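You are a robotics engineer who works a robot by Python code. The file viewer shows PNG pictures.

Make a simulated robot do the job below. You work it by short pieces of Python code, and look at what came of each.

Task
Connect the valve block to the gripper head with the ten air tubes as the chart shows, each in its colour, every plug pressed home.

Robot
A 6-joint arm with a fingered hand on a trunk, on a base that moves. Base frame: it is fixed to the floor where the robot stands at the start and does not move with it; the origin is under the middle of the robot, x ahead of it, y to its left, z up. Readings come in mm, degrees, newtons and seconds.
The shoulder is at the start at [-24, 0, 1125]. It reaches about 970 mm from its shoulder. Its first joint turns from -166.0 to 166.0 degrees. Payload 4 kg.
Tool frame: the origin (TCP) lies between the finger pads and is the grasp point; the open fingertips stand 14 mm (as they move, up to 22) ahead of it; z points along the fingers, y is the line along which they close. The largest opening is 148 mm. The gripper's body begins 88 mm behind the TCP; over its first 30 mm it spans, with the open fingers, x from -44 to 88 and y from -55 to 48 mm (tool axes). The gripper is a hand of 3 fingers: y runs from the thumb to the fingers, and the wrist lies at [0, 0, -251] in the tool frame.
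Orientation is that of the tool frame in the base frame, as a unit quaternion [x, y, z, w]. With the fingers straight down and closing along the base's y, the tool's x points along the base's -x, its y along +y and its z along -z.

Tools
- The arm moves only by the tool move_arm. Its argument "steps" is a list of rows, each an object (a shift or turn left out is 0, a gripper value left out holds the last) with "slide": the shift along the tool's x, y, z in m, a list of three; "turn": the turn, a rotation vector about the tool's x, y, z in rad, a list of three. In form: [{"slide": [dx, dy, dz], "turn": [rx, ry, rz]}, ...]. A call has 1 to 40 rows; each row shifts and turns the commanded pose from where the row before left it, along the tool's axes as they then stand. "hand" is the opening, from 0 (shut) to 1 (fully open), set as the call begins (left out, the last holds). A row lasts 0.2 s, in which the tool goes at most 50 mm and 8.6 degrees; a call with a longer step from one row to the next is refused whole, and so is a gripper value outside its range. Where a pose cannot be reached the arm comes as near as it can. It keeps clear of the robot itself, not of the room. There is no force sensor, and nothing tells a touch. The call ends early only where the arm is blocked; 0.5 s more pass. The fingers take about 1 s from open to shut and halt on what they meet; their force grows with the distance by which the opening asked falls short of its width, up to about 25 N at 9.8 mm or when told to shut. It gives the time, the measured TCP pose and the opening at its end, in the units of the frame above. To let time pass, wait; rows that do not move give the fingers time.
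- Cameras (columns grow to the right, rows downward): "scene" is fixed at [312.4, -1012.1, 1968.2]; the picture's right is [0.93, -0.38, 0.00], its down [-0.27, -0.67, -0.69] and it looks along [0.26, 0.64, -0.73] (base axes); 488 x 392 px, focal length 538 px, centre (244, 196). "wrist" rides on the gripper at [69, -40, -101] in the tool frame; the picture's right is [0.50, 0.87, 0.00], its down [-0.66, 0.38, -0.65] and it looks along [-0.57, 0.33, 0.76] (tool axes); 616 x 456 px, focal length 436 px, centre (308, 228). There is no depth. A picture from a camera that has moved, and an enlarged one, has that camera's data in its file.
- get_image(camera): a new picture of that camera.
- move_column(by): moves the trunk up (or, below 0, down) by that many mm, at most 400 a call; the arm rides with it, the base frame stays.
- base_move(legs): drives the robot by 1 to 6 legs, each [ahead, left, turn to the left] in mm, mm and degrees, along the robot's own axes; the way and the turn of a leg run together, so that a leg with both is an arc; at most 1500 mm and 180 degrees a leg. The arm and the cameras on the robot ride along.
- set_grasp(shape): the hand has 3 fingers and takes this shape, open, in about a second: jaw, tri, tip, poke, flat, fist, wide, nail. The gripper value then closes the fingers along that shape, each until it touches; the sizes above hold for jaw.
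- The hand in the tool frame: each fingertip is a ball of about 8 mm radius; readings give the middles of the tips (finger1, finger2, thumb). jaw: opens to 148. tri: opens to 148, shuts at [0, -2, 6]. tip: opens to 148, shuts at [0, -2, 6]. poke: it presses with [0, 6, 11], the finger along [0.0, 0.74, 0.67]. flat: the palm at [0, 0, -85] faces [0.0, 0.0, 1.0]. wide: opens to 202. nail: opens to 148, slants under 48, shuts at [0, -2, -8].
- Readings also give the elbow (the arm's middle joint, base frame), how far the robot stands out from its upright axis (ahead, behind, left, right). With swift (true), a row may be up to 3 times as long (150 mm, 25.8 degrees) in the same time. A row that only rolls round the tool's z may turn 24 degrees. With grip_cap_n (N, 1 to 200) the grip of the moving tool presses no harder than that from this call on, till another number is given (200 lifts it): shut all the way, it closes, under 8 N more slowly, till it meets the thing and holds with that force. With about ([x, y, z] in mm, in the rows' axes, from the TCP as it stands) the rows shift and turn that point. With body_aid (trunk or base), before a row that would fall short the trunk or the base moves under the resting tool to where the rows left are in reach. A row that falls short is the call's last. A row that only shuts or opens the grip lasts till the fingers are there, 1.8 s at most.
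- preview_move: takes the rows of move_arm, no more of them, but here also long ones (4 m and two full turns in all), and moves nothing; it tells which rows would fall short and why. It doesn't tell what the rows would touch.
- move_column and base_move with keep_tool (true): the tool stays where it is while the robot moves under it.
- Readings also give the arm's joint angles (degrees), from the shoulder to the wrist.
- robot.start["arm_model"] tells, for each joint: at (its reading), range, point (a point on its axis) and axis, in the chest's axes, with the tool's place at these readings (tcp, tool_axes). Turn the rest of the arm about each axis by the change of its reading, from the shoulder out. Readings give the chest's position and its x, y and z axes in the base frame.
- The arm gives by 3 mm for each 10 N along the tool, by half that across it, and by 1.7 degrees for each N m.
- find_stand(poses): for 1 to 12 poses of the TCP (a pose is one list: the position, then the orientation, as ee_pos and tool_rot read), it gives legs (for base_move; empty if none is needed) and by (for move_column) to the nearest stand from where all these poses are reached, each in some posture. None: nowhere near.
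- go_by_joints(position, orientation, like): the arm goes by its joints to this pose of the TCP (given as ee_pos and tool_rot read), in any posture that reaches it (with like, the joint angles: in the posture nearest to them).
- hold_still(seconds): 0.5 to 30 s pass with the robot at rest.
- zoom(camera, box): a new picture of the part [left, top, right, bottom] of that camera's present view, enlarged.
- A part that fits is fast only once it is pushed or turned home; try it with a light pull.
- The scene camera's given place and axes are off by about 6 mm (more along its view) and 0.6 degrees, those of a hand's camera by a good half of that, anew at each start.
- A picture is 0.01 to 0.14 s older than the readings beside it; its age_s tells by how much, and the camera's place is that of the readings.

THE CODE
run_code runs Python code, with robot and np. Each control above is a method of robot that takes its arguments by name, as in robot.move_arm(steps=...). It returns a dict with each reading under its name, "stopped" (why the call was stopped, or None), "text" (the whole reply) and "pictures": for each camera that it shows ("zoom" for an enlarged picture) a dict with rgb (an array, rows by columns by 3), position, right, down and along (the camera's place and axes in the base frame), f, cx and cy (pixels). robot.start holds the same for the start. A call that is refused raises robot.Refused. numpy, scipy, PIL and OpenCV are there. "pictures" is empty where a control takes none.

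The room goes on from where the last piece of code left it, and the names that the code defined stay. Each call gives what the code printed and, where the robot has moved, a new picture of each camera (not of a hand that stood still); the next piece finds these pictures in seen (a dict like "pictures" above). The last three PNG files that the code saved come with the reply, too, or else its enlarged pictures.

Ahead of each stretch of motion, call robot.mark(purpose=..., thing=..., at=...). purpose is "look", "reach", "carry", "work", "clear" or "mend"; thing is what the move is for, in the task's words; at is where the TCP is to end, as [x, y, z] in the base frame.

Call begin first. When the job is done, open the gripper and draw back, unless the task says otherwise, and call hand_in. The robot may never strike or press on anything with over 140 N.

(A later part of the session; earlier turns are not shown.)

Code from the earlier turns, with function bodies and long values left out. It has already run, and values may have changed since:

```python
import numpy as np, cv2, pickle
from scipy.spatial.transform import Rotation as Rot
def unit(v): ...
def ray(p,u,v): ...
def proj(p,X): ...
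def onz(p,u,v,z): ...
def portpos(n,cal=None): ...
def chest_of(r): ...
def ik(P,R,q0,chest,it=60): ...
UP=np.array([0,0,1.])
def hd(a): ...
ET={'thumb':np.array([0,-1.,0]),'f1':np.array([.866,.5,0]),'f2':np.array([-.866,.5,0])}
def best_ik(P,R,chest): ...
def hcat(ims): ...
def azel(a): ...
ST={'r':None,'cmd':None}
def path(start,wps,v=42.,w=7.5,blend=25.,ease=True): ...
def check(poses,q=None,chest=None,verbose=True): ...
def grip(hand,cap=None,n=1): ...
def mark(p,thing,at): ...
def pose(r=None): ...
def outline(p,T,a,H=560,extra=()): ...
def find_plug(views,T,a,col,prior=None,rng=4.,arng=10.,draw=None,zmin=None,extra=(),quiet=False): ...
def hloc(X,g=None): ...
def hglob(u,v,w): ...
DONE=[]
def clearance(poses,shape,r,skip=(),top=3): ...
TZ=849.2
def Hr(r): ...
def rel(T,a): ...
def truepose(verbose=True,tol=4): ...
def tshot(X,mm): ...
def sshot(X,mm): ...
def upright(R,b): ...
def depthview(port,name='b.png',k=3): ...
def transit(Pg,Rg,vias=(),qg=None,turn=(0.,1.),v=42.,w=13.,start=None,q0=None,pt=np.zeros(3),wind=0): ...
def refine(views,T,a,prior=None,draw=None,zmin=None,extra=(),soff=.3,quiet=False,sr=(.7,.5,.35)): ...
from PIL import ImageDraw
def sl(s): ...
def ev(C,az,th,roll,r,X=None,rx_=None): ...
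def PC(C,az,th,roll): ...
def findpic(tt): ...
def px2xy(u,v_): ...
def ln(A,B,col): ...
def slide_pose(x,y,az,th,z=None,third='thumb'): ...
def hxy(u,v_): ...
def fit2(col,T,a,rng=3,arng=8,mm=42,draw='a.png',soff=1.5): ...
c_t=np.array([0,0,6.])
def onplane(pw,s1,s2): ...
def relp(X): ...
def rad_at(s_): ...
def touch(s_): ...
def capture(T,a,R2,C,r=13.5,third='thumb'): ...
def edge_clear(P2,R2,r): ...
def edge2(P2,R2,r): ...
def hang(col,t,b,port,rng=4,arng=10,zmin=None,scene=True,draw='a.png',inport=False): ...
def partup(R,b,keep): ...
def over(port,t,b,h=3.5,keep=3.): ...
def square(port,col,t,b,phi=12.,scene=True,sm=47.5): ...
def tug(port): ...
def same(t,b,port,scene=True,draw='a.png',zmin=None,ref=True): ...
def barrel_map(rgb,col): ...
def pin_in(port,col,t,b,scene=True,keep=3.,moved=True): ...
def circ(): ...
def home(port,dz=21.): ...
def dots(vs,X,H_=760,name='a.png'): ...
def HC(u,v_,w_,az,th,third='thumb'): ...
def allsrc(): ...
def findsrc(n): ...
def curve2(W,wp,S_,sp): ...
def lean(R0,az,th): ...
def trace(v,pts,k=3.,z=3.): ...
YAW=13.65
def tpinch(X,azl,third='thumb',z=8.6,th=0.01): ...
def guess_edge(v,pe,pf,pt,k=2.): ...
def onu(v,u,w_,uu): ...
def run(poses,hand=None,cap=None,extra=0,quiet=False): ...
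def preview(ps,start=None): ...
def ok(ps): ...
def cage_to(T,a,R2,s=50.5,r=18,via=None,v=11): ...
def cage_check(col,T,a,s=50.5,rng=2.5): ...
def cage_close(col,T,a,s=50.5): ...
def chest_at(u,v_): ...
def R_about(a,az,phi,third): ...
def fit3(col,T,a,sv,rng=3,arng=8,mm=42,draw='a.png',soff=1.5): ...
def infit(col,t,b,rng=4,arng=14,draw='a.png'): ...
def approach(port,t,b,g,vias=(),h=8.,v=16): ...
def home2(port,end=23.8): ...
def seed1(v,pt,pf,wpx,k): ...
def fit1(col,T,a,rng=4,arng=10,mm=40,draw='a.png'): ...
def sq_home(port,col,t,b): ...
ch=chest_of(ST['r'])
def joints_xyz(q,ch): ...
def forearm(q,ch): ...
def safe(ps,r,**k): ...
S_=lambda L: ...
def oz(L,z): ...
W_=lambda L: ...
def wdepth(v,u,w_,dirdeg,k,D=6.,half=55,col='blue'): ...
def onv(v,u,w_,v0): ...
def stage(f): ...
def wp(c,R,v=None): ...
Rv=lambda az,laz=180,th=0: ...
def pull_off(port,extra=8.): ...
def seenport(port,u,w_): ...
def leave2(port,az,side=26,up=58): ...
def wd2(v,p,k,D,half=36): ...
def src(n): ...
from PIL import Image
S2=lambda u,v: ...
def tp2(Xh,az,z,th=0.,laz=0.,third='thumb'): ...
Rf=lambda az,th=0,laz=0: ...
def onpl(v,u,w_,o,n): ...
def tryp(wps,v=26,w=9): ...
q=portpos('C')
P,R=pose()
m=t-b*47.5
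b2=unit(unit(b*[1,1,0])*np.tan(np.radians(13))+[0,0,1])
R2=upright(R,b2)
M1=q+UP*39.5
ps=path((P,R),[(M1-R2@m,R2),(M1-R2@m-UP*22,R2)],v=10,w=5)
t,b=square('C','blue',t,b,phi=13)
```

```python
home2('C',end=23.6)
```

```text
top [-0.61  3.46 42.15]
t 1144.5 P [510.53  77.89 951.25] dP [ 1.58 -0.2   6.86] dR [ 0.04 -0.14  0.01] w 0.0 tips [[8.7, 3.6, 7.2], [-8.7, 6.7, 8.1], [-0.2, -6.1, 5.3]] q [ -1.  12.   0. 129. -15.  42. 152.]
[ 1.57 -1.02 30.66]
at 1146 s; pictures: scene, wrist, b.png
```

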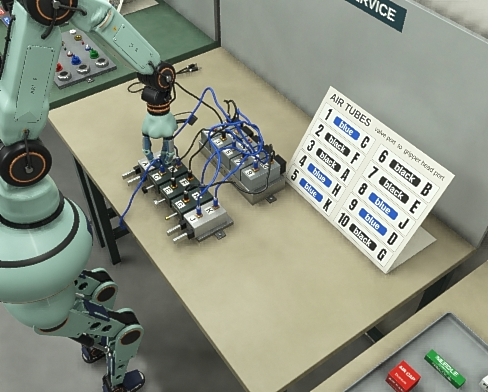

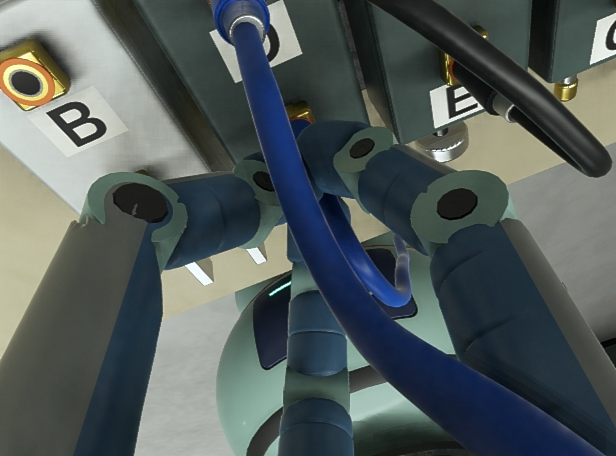

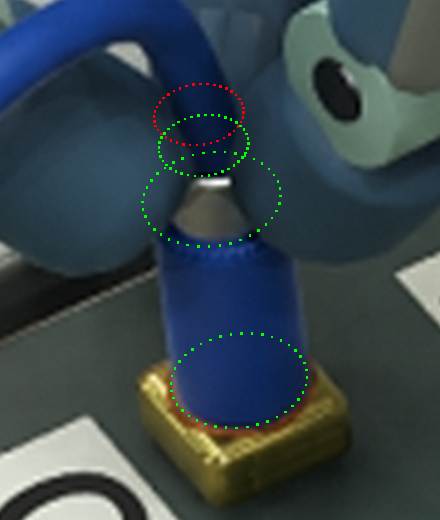

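```python
pull_off('C',extra=9.5); print(circ()-portpos('C'))
```

```text
t 1147.2 P [509.45  78.34 957.48] dP [ 0.5   0.25 -3.27] dR [0.26 0.09 0.02] w 0.0 tips [[6.5, -3.2, 7.3], [-8.4, 7.2, 9.0], [-0.5, -5.4, 5.4]] q [ -1.  11.   0. 129. -14.  43. 151.]
[ 0.68 -0.59 36.49]
at 1147 s; pictures: scene, wrist, b.png
```

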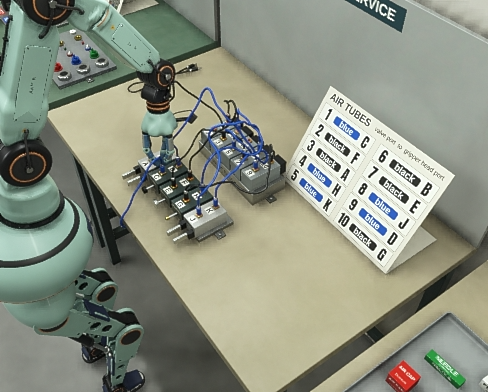

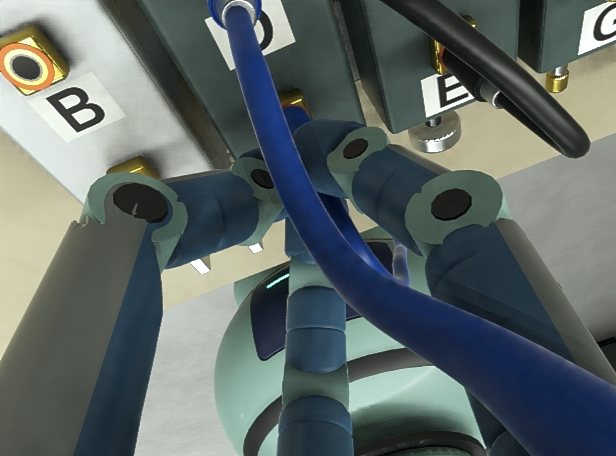

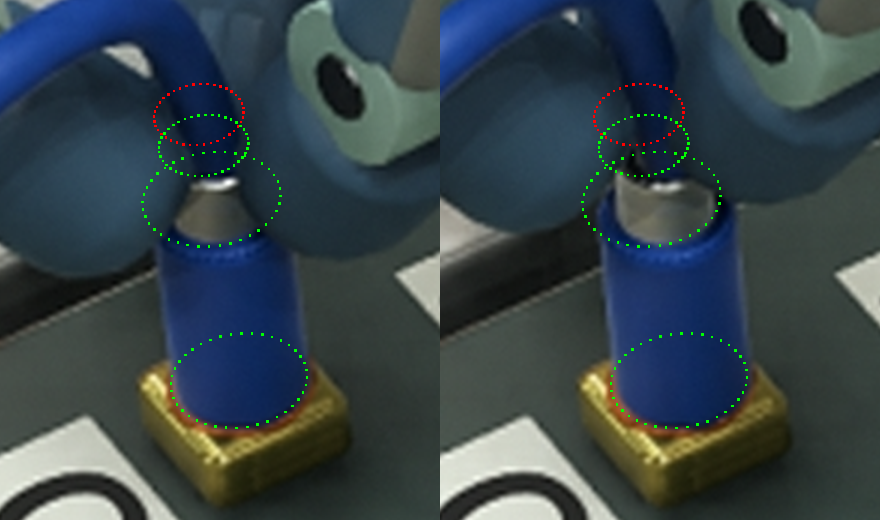

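```python
DONE.append('C')
v1=sshot(hglob(10,70,210),170); Image.fromarray(v1['rgb']).resize((976,784)).save('a.png')
v2=sshot(hglob(-160,20,-50),200); Image.fromarray(v2['rgb']).resize((976,784)).save('b.png')
P,R=pose(); print(hloc(P+R@np.array([69,-40,-101.])))
```

```text
[ 67.43  55.98 199.59]
at 1147 s; pictures: a.png, b.png
```

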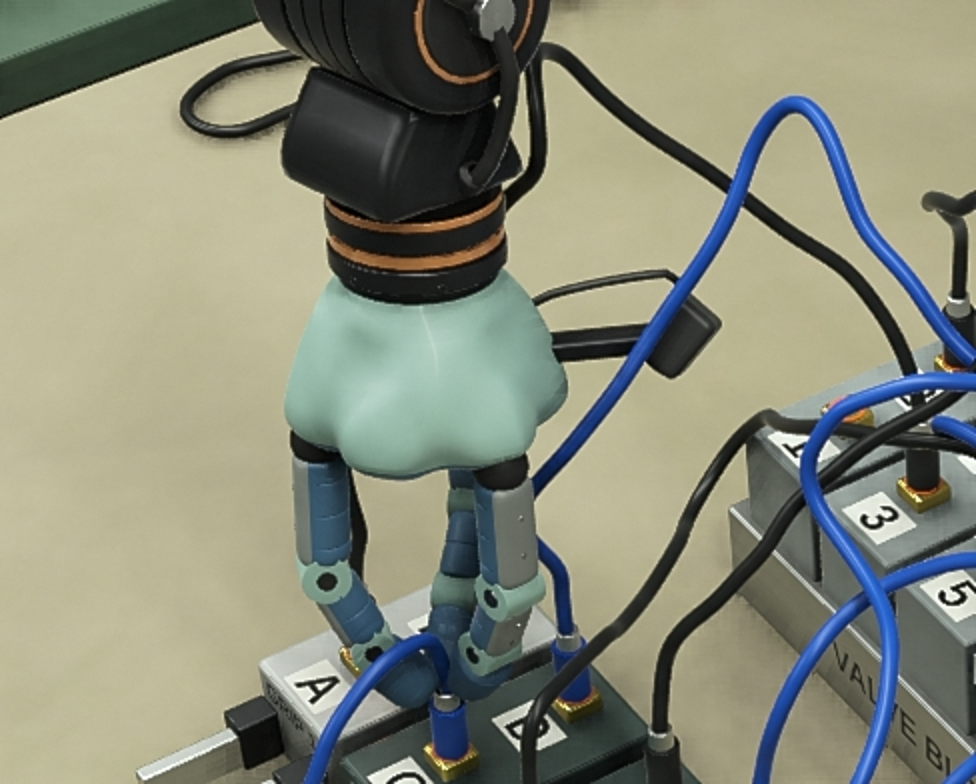

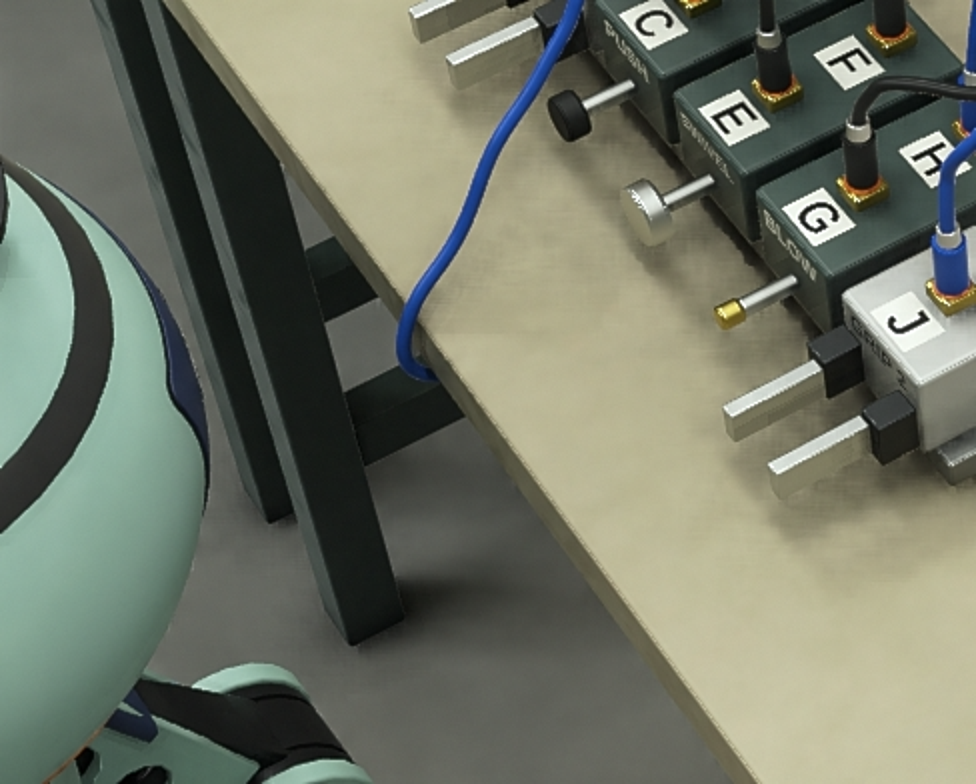

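```python
leave2('C',120,side=6,up=72)
depthview('C')
v2=sshot(hglob(-100,30,30),260); Image.fromarray(v2['rgb']).resize((976,784)).save('a.png')
```

```text
[('plugD', (22.5, 'th0', 0)), ('plugE', (31.5, 'f10', 0)), ('fitC', (35.7, 'th0', 0)), ('plugA', (36.1, 'th0', 0))]
t 1148.7 P [ 503.66   81.16 1031.01] dP [-1.14 -1.27 -1.74] dR [0.07 0.09 0.06] w 26.3 tips [[19.2, 11.2, 5.9], [-18.3, 11.4, 5.4], [-1.0, -21.3, 6.0]] q [ -2.   1.   0. 126. -12.  55. 148.]
at 1150 s; pictures: scene, wrist, b.png, a.png
```

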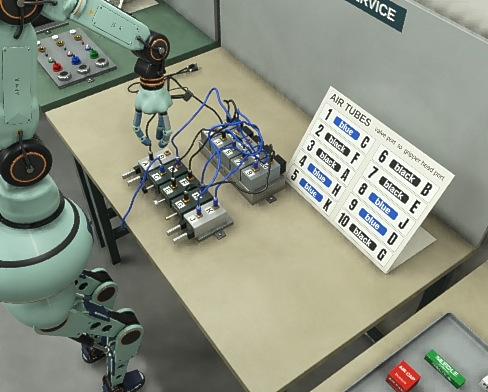

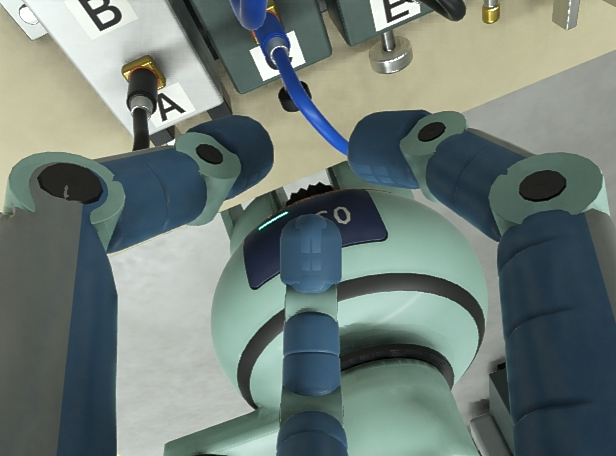

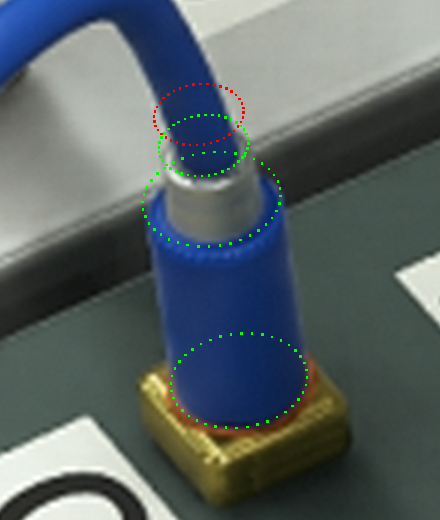

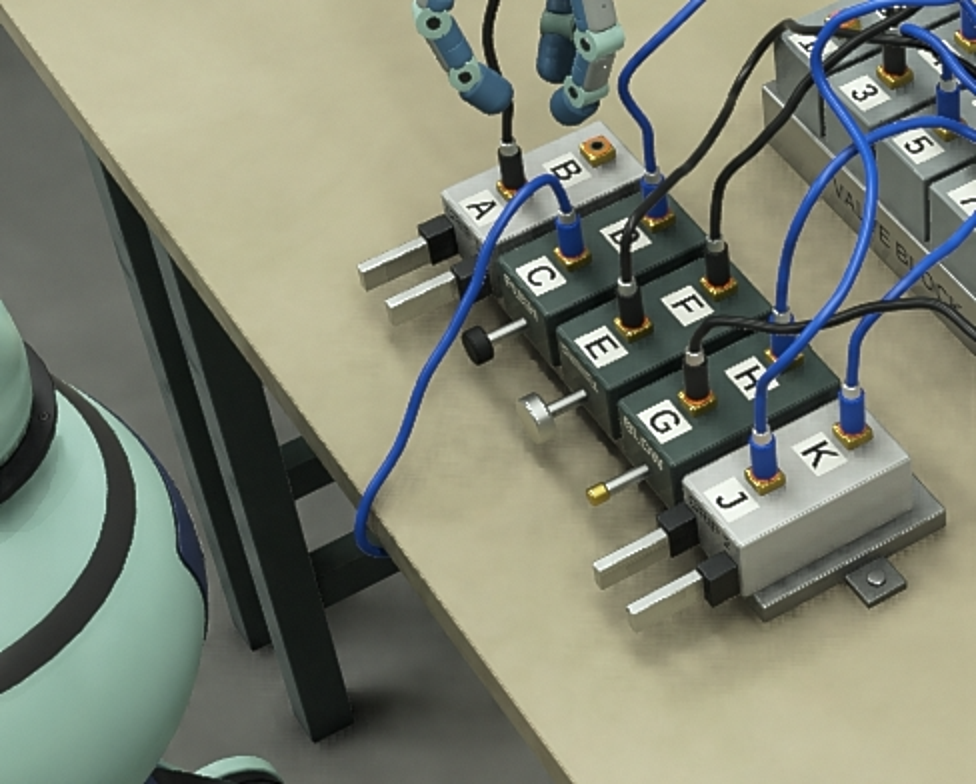

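```python
Xe=hloc(onz(v2,376/2,497/2,TZ+3)); print('edge',Xe.round())
for z_ in (-20,-40,-60): print(hloc(onz(v2,362/2,535/2,TZ+z_)).round(),hloc(onz(v2,382/2,553/2,TZ+z_-20)).round())
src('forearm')
a=unit(hd(YAW)*np.sin(np.radians(12))-UP*np.cos(np.radians(12)))
for dv in (0,100,160):
  ch2=(ch[0]+hd(90+YAW)*dv,)+tuple(ch[1:])
  for Ch in ((-115,-10,-205),(-115,40,-205)):
    for az in (200,215,230):
        R2=R_about(a,az+YAW,33,'f1'); C=hglob(*Ch); q_,e=best_ik(C-R2@c_t,R2,ch2); print(dv,Ch,az,q_.round(),round(e,1),round(forearm(q_,ch2)),hloc(C-R2[:,2]*257).round())
```

```text
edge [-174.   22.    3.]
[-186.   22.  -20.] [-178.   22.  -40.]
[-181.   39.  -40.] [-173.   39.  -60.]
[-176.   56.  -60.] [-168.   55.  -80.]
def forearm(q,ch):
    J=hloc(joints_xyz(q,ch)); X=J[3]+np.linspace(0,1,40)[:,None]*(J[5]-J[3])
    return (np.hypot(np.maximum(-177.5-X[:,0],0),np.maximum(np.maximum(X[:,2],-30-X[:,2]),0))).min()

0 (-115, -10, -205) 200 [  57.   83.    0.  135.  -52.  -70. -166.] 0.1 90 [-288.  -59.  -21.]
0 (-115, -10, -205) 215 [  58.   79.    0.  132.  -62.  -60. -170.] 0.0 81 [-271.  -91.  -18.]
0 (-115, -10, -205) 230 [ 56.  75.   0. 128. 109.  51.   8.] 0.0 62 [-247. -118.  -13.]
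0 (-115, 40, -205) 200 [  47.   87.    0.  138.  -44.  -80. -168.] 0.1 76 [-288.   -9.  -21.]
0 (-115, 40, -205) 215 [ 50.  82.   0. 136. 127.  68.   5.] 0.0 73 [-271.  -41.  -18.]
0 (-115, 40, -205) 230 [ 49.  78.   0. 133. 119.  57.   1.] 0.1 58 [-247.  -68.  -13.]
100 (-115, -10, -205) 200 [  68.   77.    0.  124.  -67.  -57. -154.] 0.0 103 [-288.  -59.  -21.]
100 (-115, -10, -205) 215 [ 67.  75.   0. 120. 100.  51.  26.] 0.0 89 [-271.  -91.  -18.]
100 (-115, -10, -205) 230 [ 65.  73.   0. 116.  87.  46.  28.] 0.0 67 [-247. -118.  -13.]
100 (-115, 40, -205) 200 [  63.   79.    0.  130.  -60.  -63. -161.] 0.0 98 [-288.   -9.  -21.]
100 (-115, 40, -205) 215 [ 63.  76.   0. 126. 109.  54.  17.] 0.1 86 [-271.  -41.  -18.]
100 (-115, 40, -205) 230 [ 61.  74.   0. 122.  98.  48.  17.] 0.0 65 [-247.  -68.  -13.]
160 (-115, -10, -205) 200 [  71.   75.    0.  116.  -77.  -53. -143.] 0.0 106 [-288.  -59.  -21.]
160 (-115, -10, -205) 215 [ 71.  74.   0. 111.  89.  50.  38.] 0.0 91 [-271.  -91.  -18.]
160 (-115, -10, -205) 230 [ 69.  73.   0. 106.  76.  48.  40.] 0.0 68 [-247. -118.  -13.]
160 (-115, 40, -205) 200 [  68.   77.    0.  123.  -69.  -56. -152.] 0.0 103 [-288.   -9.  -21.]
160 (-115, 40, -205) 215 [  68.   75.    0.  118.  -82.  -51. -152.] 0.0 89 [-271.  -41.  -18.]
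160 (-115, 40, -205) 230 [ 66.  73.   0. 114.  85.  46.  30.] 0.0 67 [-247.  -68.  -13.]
at 1150 s; pictures: none, as the robot has not moved
```

```python
P,R=pose(); ST['cmd']=(P,R)
for Ch in ((-115,-10,-205),(-115,40,-205)):
  for az in (215,230):
    R2=R_about(a,az+YAW,33,'f1'); C=hglob(*Ch); n_=unit(hd(az+YAW)-a*(hd(az+YAW)@a))
    try:
        ps=transit(C-R2@c_t,R2,vias=[hglob(-90,-50,215),hglob(-200,-190,120),hglob(-240,-170,-40),C+n_*70-a*30],pt=c_t,v=40,w=11,turn=(0.05,0.8))
        print(Ch,az,preview(ps[:40])[:260].replace('\n',' | '))
    except Exception as e: print(Ch,az,e)
print({k:ST['r'][k] for k in ST['r'] if k not in ('pictures','text')})
```

```text
transit rows 25 roll 65.0 end [ 57.  79.   0. 132. 119.  60.  10.] min [ -2. -11.   0. 126. -12.  39.   8.] max [ 87.  79.   0. 140. 119.  60. 148.] step 13.0
(-115, -10, -205) 215 every row is in reach | fingertips at the last pose, as now bent (base frame): [[431.0, -28.0, 630.0], [431.0, 4.0, 650.0], [458.0, -20.0, 654.0]]
transit rows 25 roll 48.0 end [ 56.  76.   0. 128. 109.  51.   8.] min [ -2. -10.   0. 126. -12.  40.   8.] max [ 83.  76.   0. 137. 109.  55. 148.] step 12.0
(-115, -10, -205) 230 every row is in reach | fingertips at the last pose, as now bent (base frame): [[435.0, -30.0, 631.0], [426.0, 1.0, 649.0], [459.0, -15.0, 655.0]]
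transit rows 26 roll 65.0 end [ 49.  82.   0. 136. 127.  68.   5.] min [ -2. -11.   0. 126. -12.  37.  -0.] max [ 86.  82.   0. 140. 127.  68. 148.] step 13.0
(-115, 40, -205) 215 would fall short: row 22, 23 (row 22: the arm would meet the robot's body; short by 7.0 mm and 0.0 degrees; another posture of the arm reaches the last pose; with body_aid the robot looks for a place from which the rows are in reach) | fingertips at the last pos
transit rows 26 roll 48.0 end [ 49.  78.   0. 133. 119.  57.   1.] min [ -2. -10.   0. 126. -12.  38.   1.] max [ 83.  78.   0. 137. 119.  57. 148.] step 12.0
(-115, 40, -205) 230 every row is in reach | fingertips at the last pose, as now bent (base frame): [[423.0, 18.0, 631.0], [415.0, 49.0, 649.0], [447.0, 34.0, 655.0]]
{'stopped': None, 'time': 1148.7, 'ee_pos': [504.4, 81.7, 1031.6], 'tool_rot': [0.946, -0.303, -0.02, 0.112], 'grip_width': 26.3, 'shape': 'jaw', 'fingertips': [[19.2, 11.2, 5.9], [-18.3, 11.4, 5.4], [-1.0, -21.3, 6.0]], 'joint angles': [-1.8, 1.3, 0.0, 126.0, -12.0, 54.8, 148.2], 'elbow': [264.3, 62.2, 1494.2], "joints allow a turn about the tool's z of": [20.0, -320.0], 'trunk travel left (down, up)': [-277.0, 39.0], 'robot x, y, heading': [195.9, 42.8, 12.9], 'stands out': [427.0, 276.0, 349.0, 260.0], 'chest position': [147.3, 30.3, 1131.7], 'chest axes': [[0.9656, 0.2252, -0.1297], [-0.2272, 0.9739, 0.0], [0.1263, 0.0295, 0.9916]]}
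at 1150 s; pictures: scene, wrist
```

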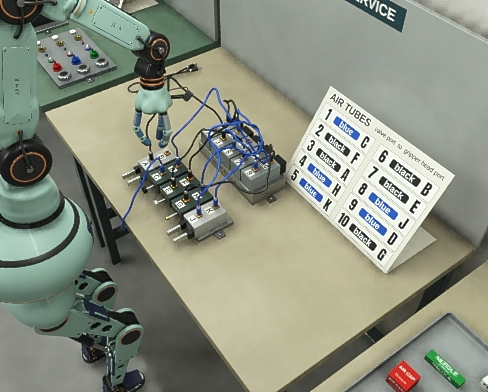

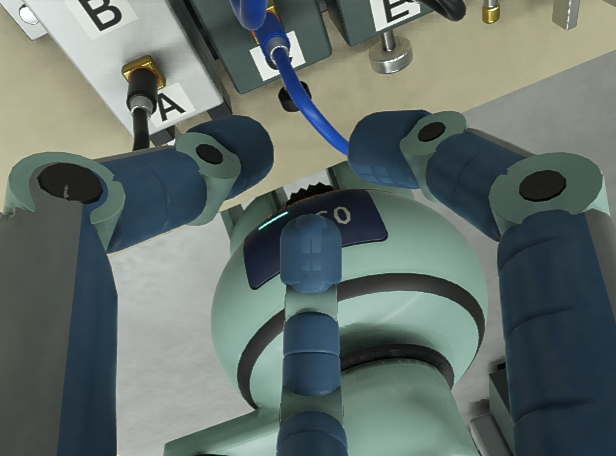

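```python
R2=R_about(a,222+YAW,33,'f1'); H_=hglob(-200,-105,-155)
ps=transit(H_-R2@c_t,R2,vias=[hglob(-66,30,200),hglob(-105,-85,210),hglob(-190,-210,125),hglob(-243,-195,-35)],pt=c_t,v=38,w=11,turn=(0.12,0.85))
Q=check(ps,verbose=False)[1]; print(Q[::2].round()); print(np.round([forearm(q_,ch) for q_ in Q]))
safe(ps,19); ok(ps)
mark('reach',ST['thing'],hglob(-115,10,-200))
run(ps,hand=Hr(19),extra=1)
```

```text
transit rows 23 roll 57.0 end [ 82.  68.   0. 127.  83.  45.  22.] min [ -2. -10.   0. 126. -12.  43.  22.] max [ 88.  68.   0. 136.  83.  56. 148.] step 12.0
[[ -2.   1.   0. 126. -12.  55. 148.]
 [ -0.  -1.   0. 127. -12.  55. 147.]
 [  7.  -6.   0. 131. -11.  55. 140.]
 [ 24. -10.   0. 133.  -5.  51. 125.]
 [ 45.  -8.   0. 135.   9.  45. 103.]
 [ 62.   0.   0. 135.  25.  43.  81.]
 [ 75.  13.   0. 133.  38.  43.  64.]
 [ 83.  28.   0. 131.  48.  44.  52.]
 [ 87.  42.   0. 129.  56.  46.  45.]
 [ 88.  55.   0. 127.  64.  47.  38.]
 [ 84.  64.   0. 127.  75.  45.  29.]
 [ 82.  68.   0. 127.  82.  45.  23.]]
[426. 427. 432. 440. 448. 455. 460. 458. 448. 433. 414. 392. 366. 338. 310. 284. 261. 240. 220. 201. 187. 177. 172. 171.]
[('table', (20.9, 'th2', 18)), ('plugC', (62.8, 'th0', 0)), ('plugD', (72.2, 'th0', 0)), ('plugA', (74.8, 'th0', 0))]
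t 1154.5 P [ 374.77 -131.38  699.16] dP [0.06 1.06 0.54] dR [ 0.31 -0.    0.04] w 20.9 tips [[15.5, 9.6, 6.6], [-16.6, 8.8, 6.4], [0.5, -19.2, 5.4]] q [ 81.  68.   0. 127.  82.  45.  22.]
at 1155 s; pictures: scene, wrist
```

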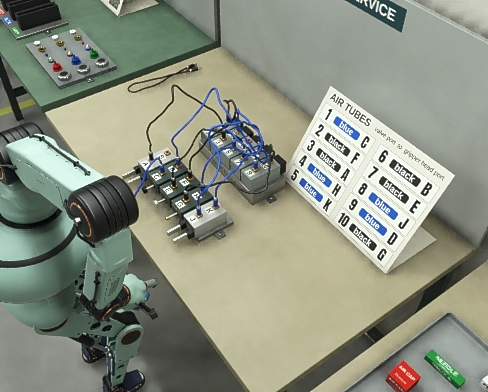

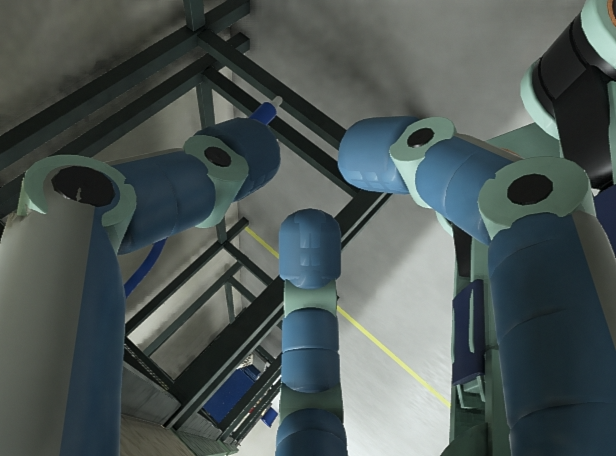

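```python
truepose(verbose=False); wv=ST['cam']; d=ray(wv,266,113); o=np.array(wv['position'])
for L in (220,250,280,310): print(L,hloc(o+unit(d)*L).round())
W1=tshot(o+unit(d)*270,28); Image.fromarray(W1['rgb']).resize((1232,912)).save('a.png'); print(W1['f'])
```

```text
220 [-141.  -50. -202.]
250 [-128.  -28. -217.]
280 [-115.   -5. -232.]
310 [-102.   17. -247.]
2968.7
at 1155 s; pictures: a.png
```

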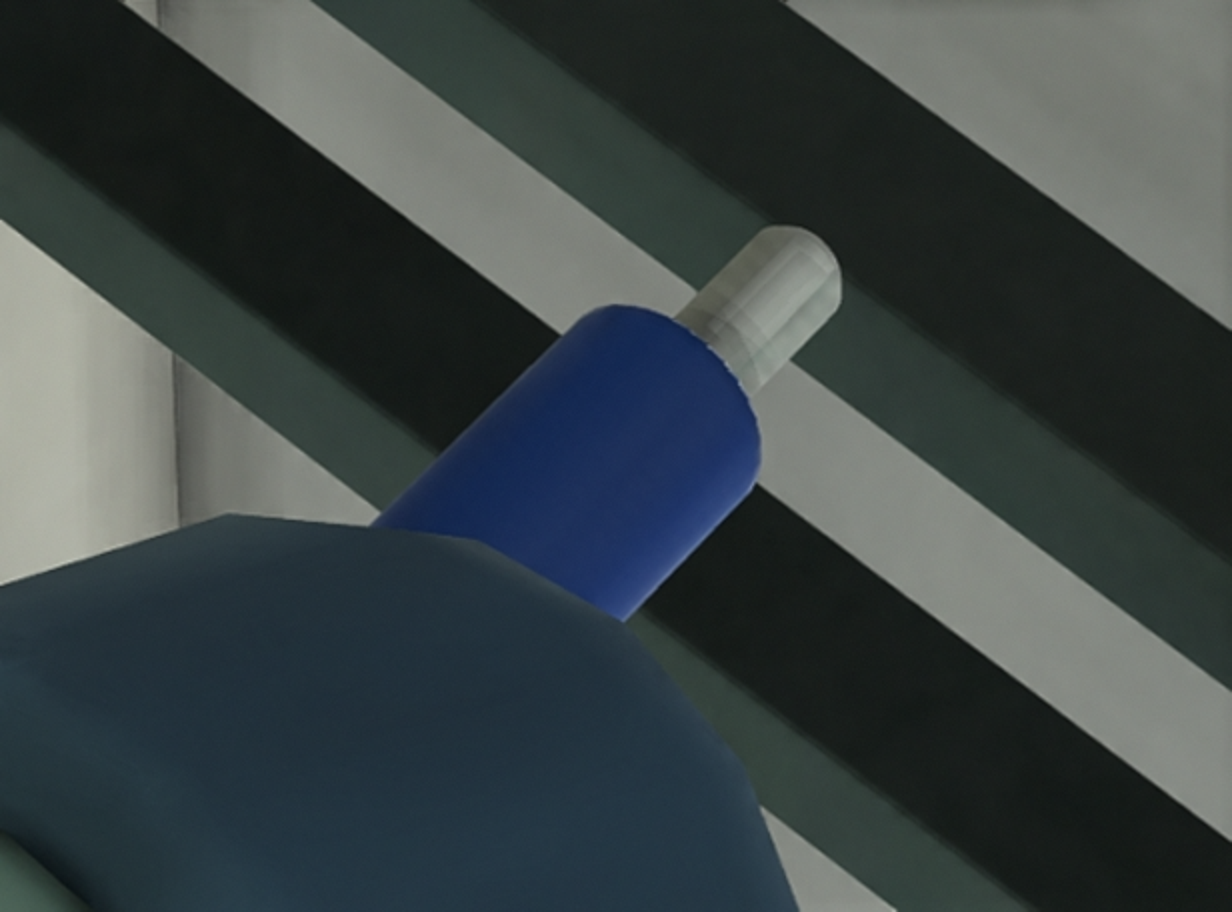

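```python
T=o+unit(ray(W1,812/2,252/2))*338; Fb=o+unit(ray(W1,500/2,570/2))*316; a=unit(T-Fb); print(np.linalg.norm(T-Fb),azel(a))
T,a=find_plug([W1],T,a,'blue',rng=10,arng=18,quiet=True); T,a=refine([W1],T,a,draw='a.png'); print(hloc(T),azel(a),hloc(T-a*49.5))
C=T-a*49.5
for dv in (0,120):
  ch2=(ch[0]+hd(90+YAW)*dv,)+tuple(ch[1:])
  for az in (200,210,220,230):
    R2=R_about(a,az+YAW,35,'f1'); q_,e=ik(C-R2@c_t,R2,[60,78,0,125,100,55,15],ch2,60); print(dv,az,q_.round(),round(e,1),round(forearm(q_,ch2)),hloc(C-R2[:,2]*257).round(),clearance([(C-R2@c_t,R2)],'jaw',18,top=1))
```

```text
32.099267691631795 (51.2, -76.3)
refined [451.98  33.69 571.23] (40.0, -80.2) n 75 inl 64 med 0.039 off [0. 0.] sd [0.61 2.18 1.39]
[ -89.1    35.98 -277.97] (40.0, -80.2) [ -96.62   32.25 -229.19]
0 200 [ 46.  87.   0. 132. 132.  74.  22.] 0.0 51 [-265.  -33.  -47.] [('table', (21.3, 'wrist', 0))]
0 210 [ 48.  84.   0. 129. 124.  66.  18.] 0.0 48 [-254.  -56.  -47.] [('table', (10.6, 'wrist', 0))]
0 220 [ 49.  82.   0. 127. 117.  59.  17.] 0.0 39 [-239.  -78.  -46.] [('table', (-4.1, 'wrist', 0))]
0 230 [ 48.  80.   0. 124. 109.  54.  16.] 0.0 26 [-221.  -96.  -45.] [('table', (-22.1, 'wrist', 0))]
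120 200 [ 62.  80.   0. 120. 113.  57.  34.] 0.0 74 [-265.  -33.  -47.] [('table', (21.3, 'wrist', 0))]
120 210 [ 63.  79.   0. 117. 103.  53.  34.] 0.0 65 [-254.  -56.  -47.] [('table', (10.6, 'wrist', 0))]
120 220 [ 62.  78.   0. 114.  93.  50.  36.] 0.0 53 [-239.  -78.  -46.] [('table', (-4.1, 'wrist', 0))]
120 230 [ 61.  77.   0. 110.  84.  48.  37.] 0.0 37 [-221.  -96.  -45.] [('table', (-22.1, 'wrist', 0))]
at 1155 s; pictures: a.png
```

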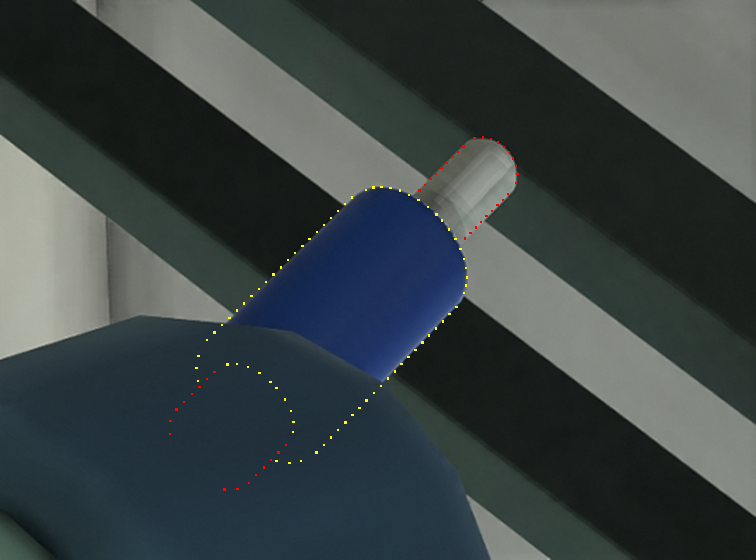

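```python
mark('reach',ST['thing'],pose()[0])
r=robot.base_move(legs=[[-4,150,0]],keep_tool=True); print(r['text'][:700])
ST['r']=r; ST['cmd']=pose(); ch=chest_of(r); print(hloc(ch[0]),hloc(circ()))
truepose(verbose=False); W2=tshot(T-a*20,45); T2,a2=find_plug([W2],T,a,'blue',rng=8,arng=8,quiet=True); T2,a2=refine([W2],T2,a2,draw='a.png'); print(hloc(T2),azel(a2))
```

```text
time: 1158.5
ee_pos: [375.9, -126.6, 699.2]
tool_rot: [-0.651, 0.666, 0.017, 0.363]
grip_width: 20.9
shape: jaw
fingertips: [[15.5, 9.6, 6.6], [-16.6, 8.8, 6.4], [0.5, -19.2, 5.4]]
joint angles: [83.7, 69.6, 0.0, 101.2, 59.7, 53.2, 53.2]
elbow: [268.8, -152.0, 1217.4]
trunk travel left (down, up): [-277.0, 39.0]
robot x, y, heading: [160.8, 193.1, 13.4]
stands out: [260.0, 276.0, 349.0, 518.0]
chest position: [108.4, 179.9, 1131.7]
chest axes: [[0.9656, 0.2253, -0.1297], [-0.2272, 0.9739, 0.0001], [0.1263, 0.0294, 0.9916]]
[-388.46  259.16  282.5 ] [-199.27  -99.99 -154.72]
refined [452.26  34.61 570.35] (38.8, -80.4) n 107 inl 94 med 0.026 off [0. 0.] sd [0.3  1.   0.65]
[ -88.61   36.81 -278.85] (38.8, -80.4)
at 1158 s; pictures: scene, wrist, a.png
```

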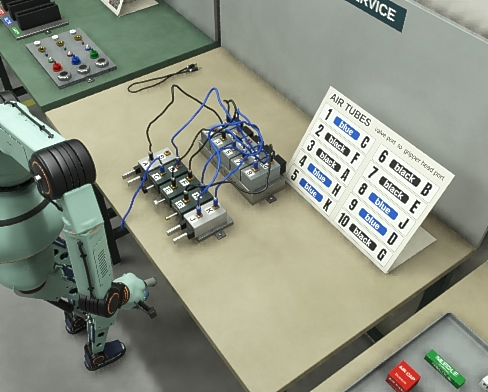

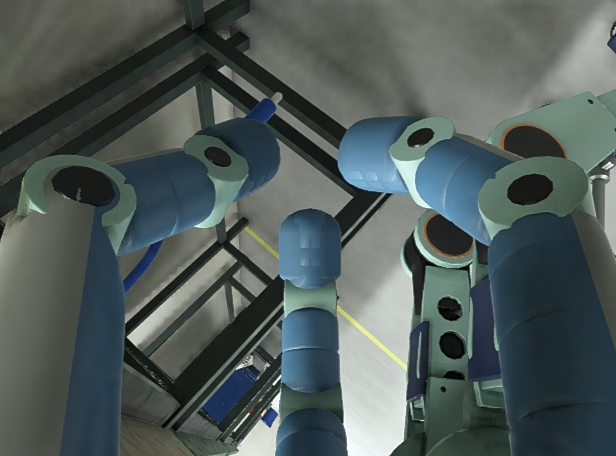

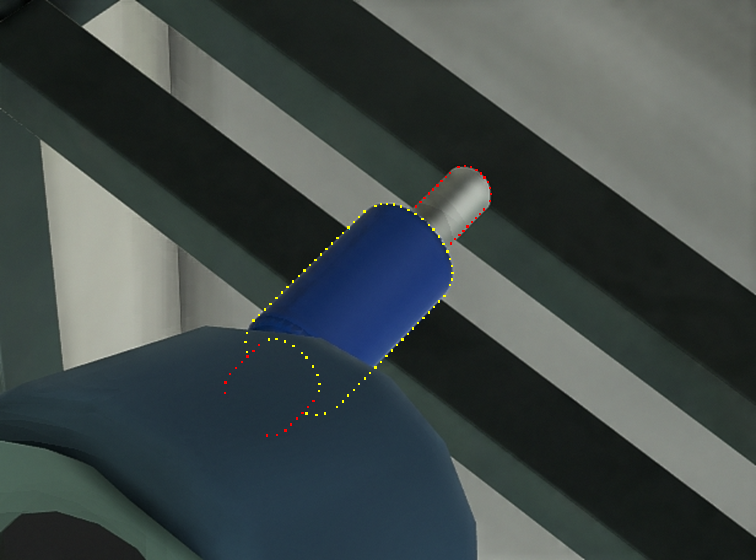

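```python
T,a=T2,a2; C=T-a*49.5; AZ=200
R2=R_about(a,AZ+YAW,38,'f1'); n_=unit(hd(AZ+YAW)-a*(hd(AZ+YAW)@a)); H_=C+n_*42-a*14
P,R=pose(); ST['cmd']=(P,R)
ps=transit(H_-R2@c_t,R2,vias=[hglob(-178,-35,-195)],pt=c_t,v=26,w=7)
ps2=ps+path(ps[-1],[(C-R2@c_t,R2)],v=12)
Q=check(ps2,verbose=False)[1]; print(Q[-1].round(),np.round([forearm(q_,ch) for q_ in Q]))
safe(ps2,18); ok(ps2); mark('reach',ST['thing'],C-R2@c_t)
run(ps,hand=Hr(18),extra=1)
truepose(verbose=False); W3=tshot(T-a*25,45); T2,a2=find_plug([W3],T,a,'blue',rng=6,arng=8,quiet=True); T2,a2=refine([W3],T2,a2,draw='a.png'); print(hloc(T2),azel(a2))
```

```text
transit rows 9 roll 22.0 end [ 74.  81.   0. 115.  98.  55.  39.] min [ 74.  70.   0. 101.  60.  51.  39.] max [ 84.  81.   0. 115.  98.  55.  53.] step 6.0
[ 66.  81.   0. 115. 105.  57.  39.] [170. 170. 168. 165. 161. 155. 147. 138. 129. 126. 123. 114. 104.  95.  86.  83.]
[('table', (31.6, 'wrist', 14)), ('knobs', (121.0, 'wrist', 14)), ('bar', (123.5, 'wrist', 14)), ('nozzle', (128.0, 'wrist', 14))]
t 1160.5 P [404.06   2.75 630.46] dP [-1.75  0.15  0.43] dR [ 0.12  0.14 -0.17] w 20.0 tips [[15.5, 9.6, 6.6], [-16.6, 8.8, 6.4], [0.5, -18.3, 6.9]] q [ 74.  80.   0. 115.  98.  55.  39.]
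refined [451.03  35.82 568.8 ] (39.6, -79.5) n 142 inl 116 med 0.035 off [0. 0.] sd [0.24 0.38 0.22]
[ -89.53   38.28 -280.4 ] (39.6, -79.5)
at 1161 s; pictures: scene, wrist, a.png
```

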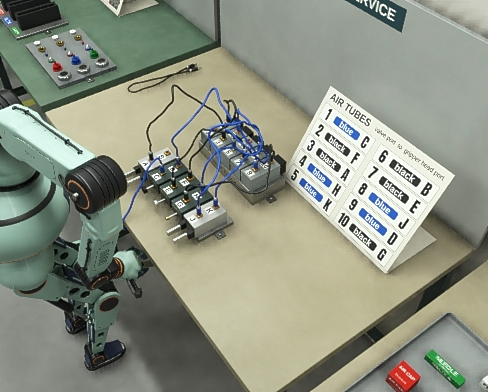

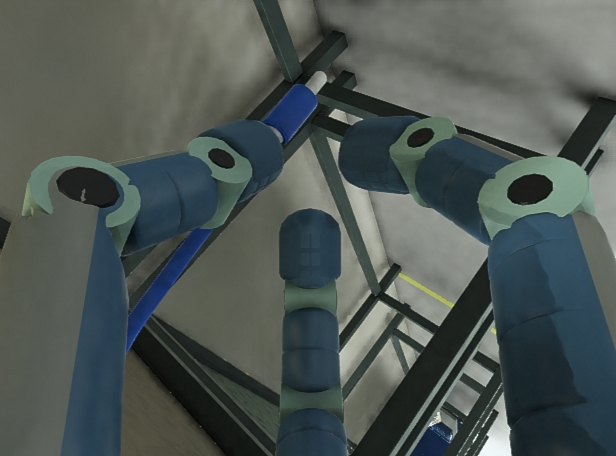

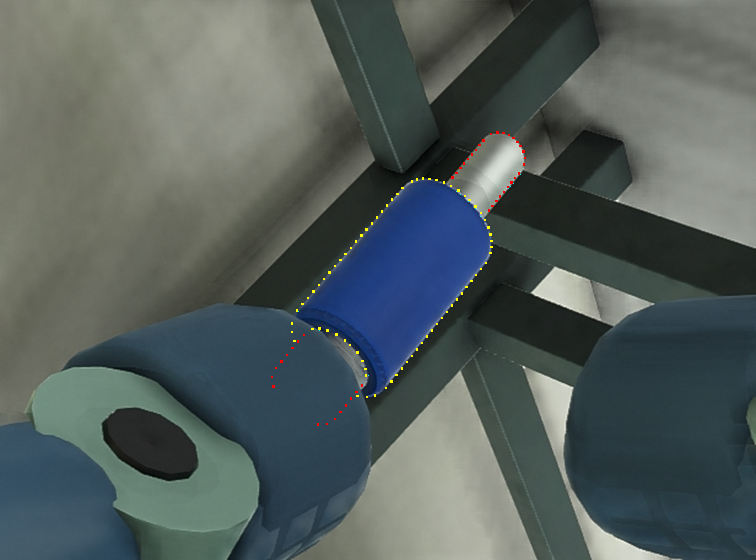

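```python
T,a=T2,a2; C=T-a*50.5
R2=R_about(a,AZ+YAW,37,'f1'); n_=unit(hd(AZ+YAW)-a*(hd(AZ+YAW)@a))
cage_to(T,a,R2,s=50.5,r=18,via=[C+n_*16-a*6],v=11)
truepose(verbose=False); W3=tshot(T-a*25,42); T2,a2=find_plug([W3],T,a,'blue',rng=3,arng=6,quiet=True); T2,a2=refine([W3],T2,a2,draw='a.png'); print(hloc(T2),azel(a2)); rel(T2,a2)
P,R=pose(); d=circ()-(T2-a2*49.5); print('along',(d@a2).round(1),'xy',(R.T@(d-a2*(d@a2))).round(1))
```

```text
transit rows 7 roll -0.0 end [ 66.  81.   0. 115. 105.  57.  40.] min [ 66.  80.   0. 115.  98.  55.  39.] max [ 74.  81.   0. 115. 105.  57.  40.] step 1.0
[(31.4, 'f20'), (24.9, 'f20'), (18.6, 'f20'), (13.1, 'f20'), (9.3, 'f20'), (2.8, 'f10'), (0.0, 'f10')]
[('table', (32.8, 'wrist', 6)), ('knobs', (122.3, 'wrist', 6)), ('bar', (124.8, 'wrist', 6)), ('nozzle', (129.3, 'wrist', 6))]
t 1162.2 P [441.44  27.06 622.31] dP [ 1.15 -0.36 -0.19] dR [ 0.06 -0.07 -0.11] w 20.0 tips [[15.5, 9.6, 6.6], [-16.6, 8.8, 6.4], [0.5, -18.3, 6.9]] q [ 66.  81.   0. 115. 105.  57.  40.]
refined [454.93  41.94 563.89] (35.8, -81.9) n 105 inl 83 med 0.056 off [0. 0.] sd [0.28 0.56 0.36]
[ -84.29   43.31 -285.31] (35.8, -81.9)
f1: s 43.9 lat -3.0 up -21.0 z -244.8 | f2: s 62.2 lat 11.2 up 1.2 z -223.5 | th: s 60.6 lat -20.7 up -0.8 z -225.4 r [18.2 18.8 18.3] tz [6.6 6.4 6.9]
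along -6.1 xy [ 6.6 -1.2 -4.3]
at 1162 s; pictures: scene, wrist, a.png
```

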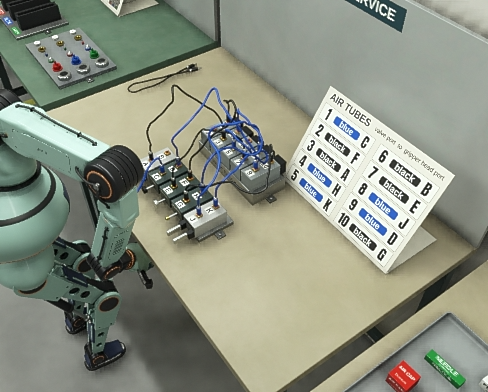

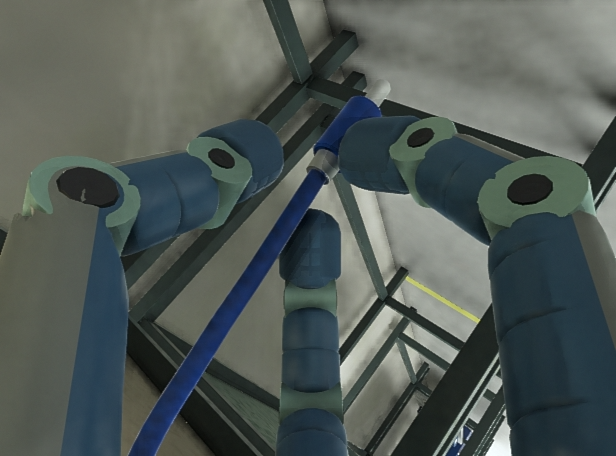

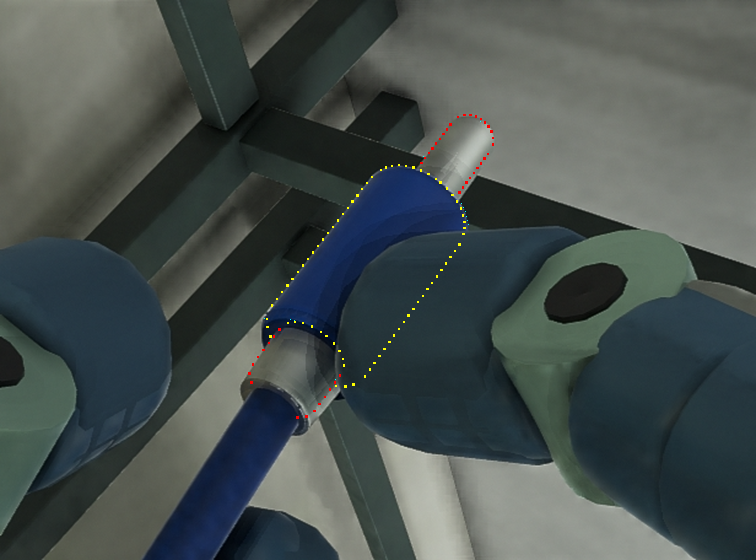

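```python
T0,a0=T.copy(),a.copy()
T2,a2=refine([W3],T,a,quiet=True,prior=lambda t_,a_:list((t_-T0)/.8)+list((a_-a0)/.03))
hcat([outline(W3,T,a),outline(W3,T2,a2)]).save('a.png'); rel(T2,a2)
d=circ()-(T2-a2*49.5); print('along',(d@a2).round(1),'xy',(R.T@(d-a2*(d@a2))).round(1))
```

```text
f1: s 38.5 lat 2.6 up -13.6 z -244.8 | f2: s 55.5 lat 14.5 up 10.9 z -223.5 | th: s 54.6 lat -17.0 up 5.4 z -225.4 r [18.2 18.8 18.3] tz [6.6 6.4 6.9]
along -0.1 xy [-0.8 -0.2  0.6]
at 1162 s; pictures: a.png
```

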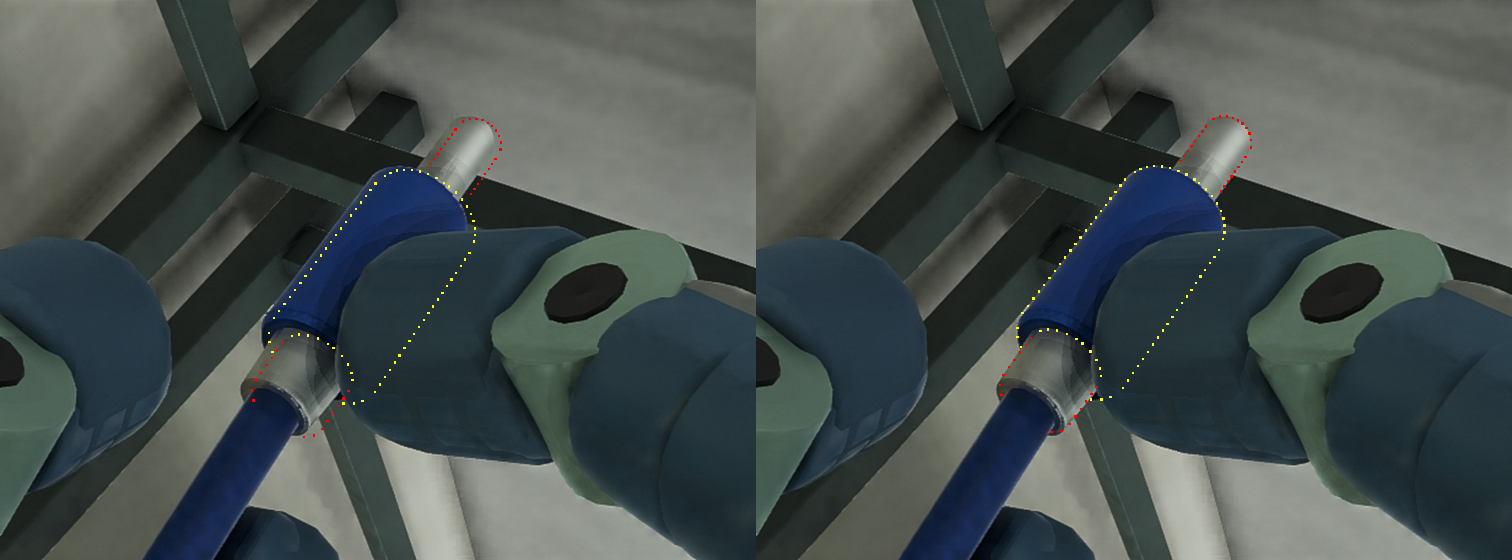

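```python
P,R=pose(); ST['cmd']=(P-a2*0.8,R)
grip(0,14)
b=unit(np.array([0,0,1.])+ET['f1']*np.tan(np.radians(26))); t=c_t+b*53; t,b=infit('blue',t,b)
v1=sshot(hglob(130,100,170),170); SVV=v1
im=Image.fromarray(v1['rgb']).resize((1464,1176),Image.LANCZOS); d=ImageDraw.Draw(im)
for p_ in ('1','B'):
    q=portpos(p_)
    for z_ in range(0,220,10):
        u,w_=proj(v1,q+UP*z_)*3; d.ellipse([u-2,w_-2,u+2,w_+2],fill=(255,0,0) if z_%50==0 else (255,255,0))
im.save('b.png')
```

```text
t 1163.5 P [441.16  27.35 622.23] dP [-0.16  0.39 -0.87] dR [-0.   -0.03 -0.01] w 0.0 tips [[5.3, 3.6, 7.9], [-10.1, 7.1, 8.3], [-0.2, -8.3, 7.9]] q [ 66.  81.   0. 115. 105.  57.  40.]
t [11.19 10.5  59.64] b [0.25 0.18 0.95] phi 18.0 s 54.4
at 1164 s; pictures: scene, wrist, a.png, b.png
```

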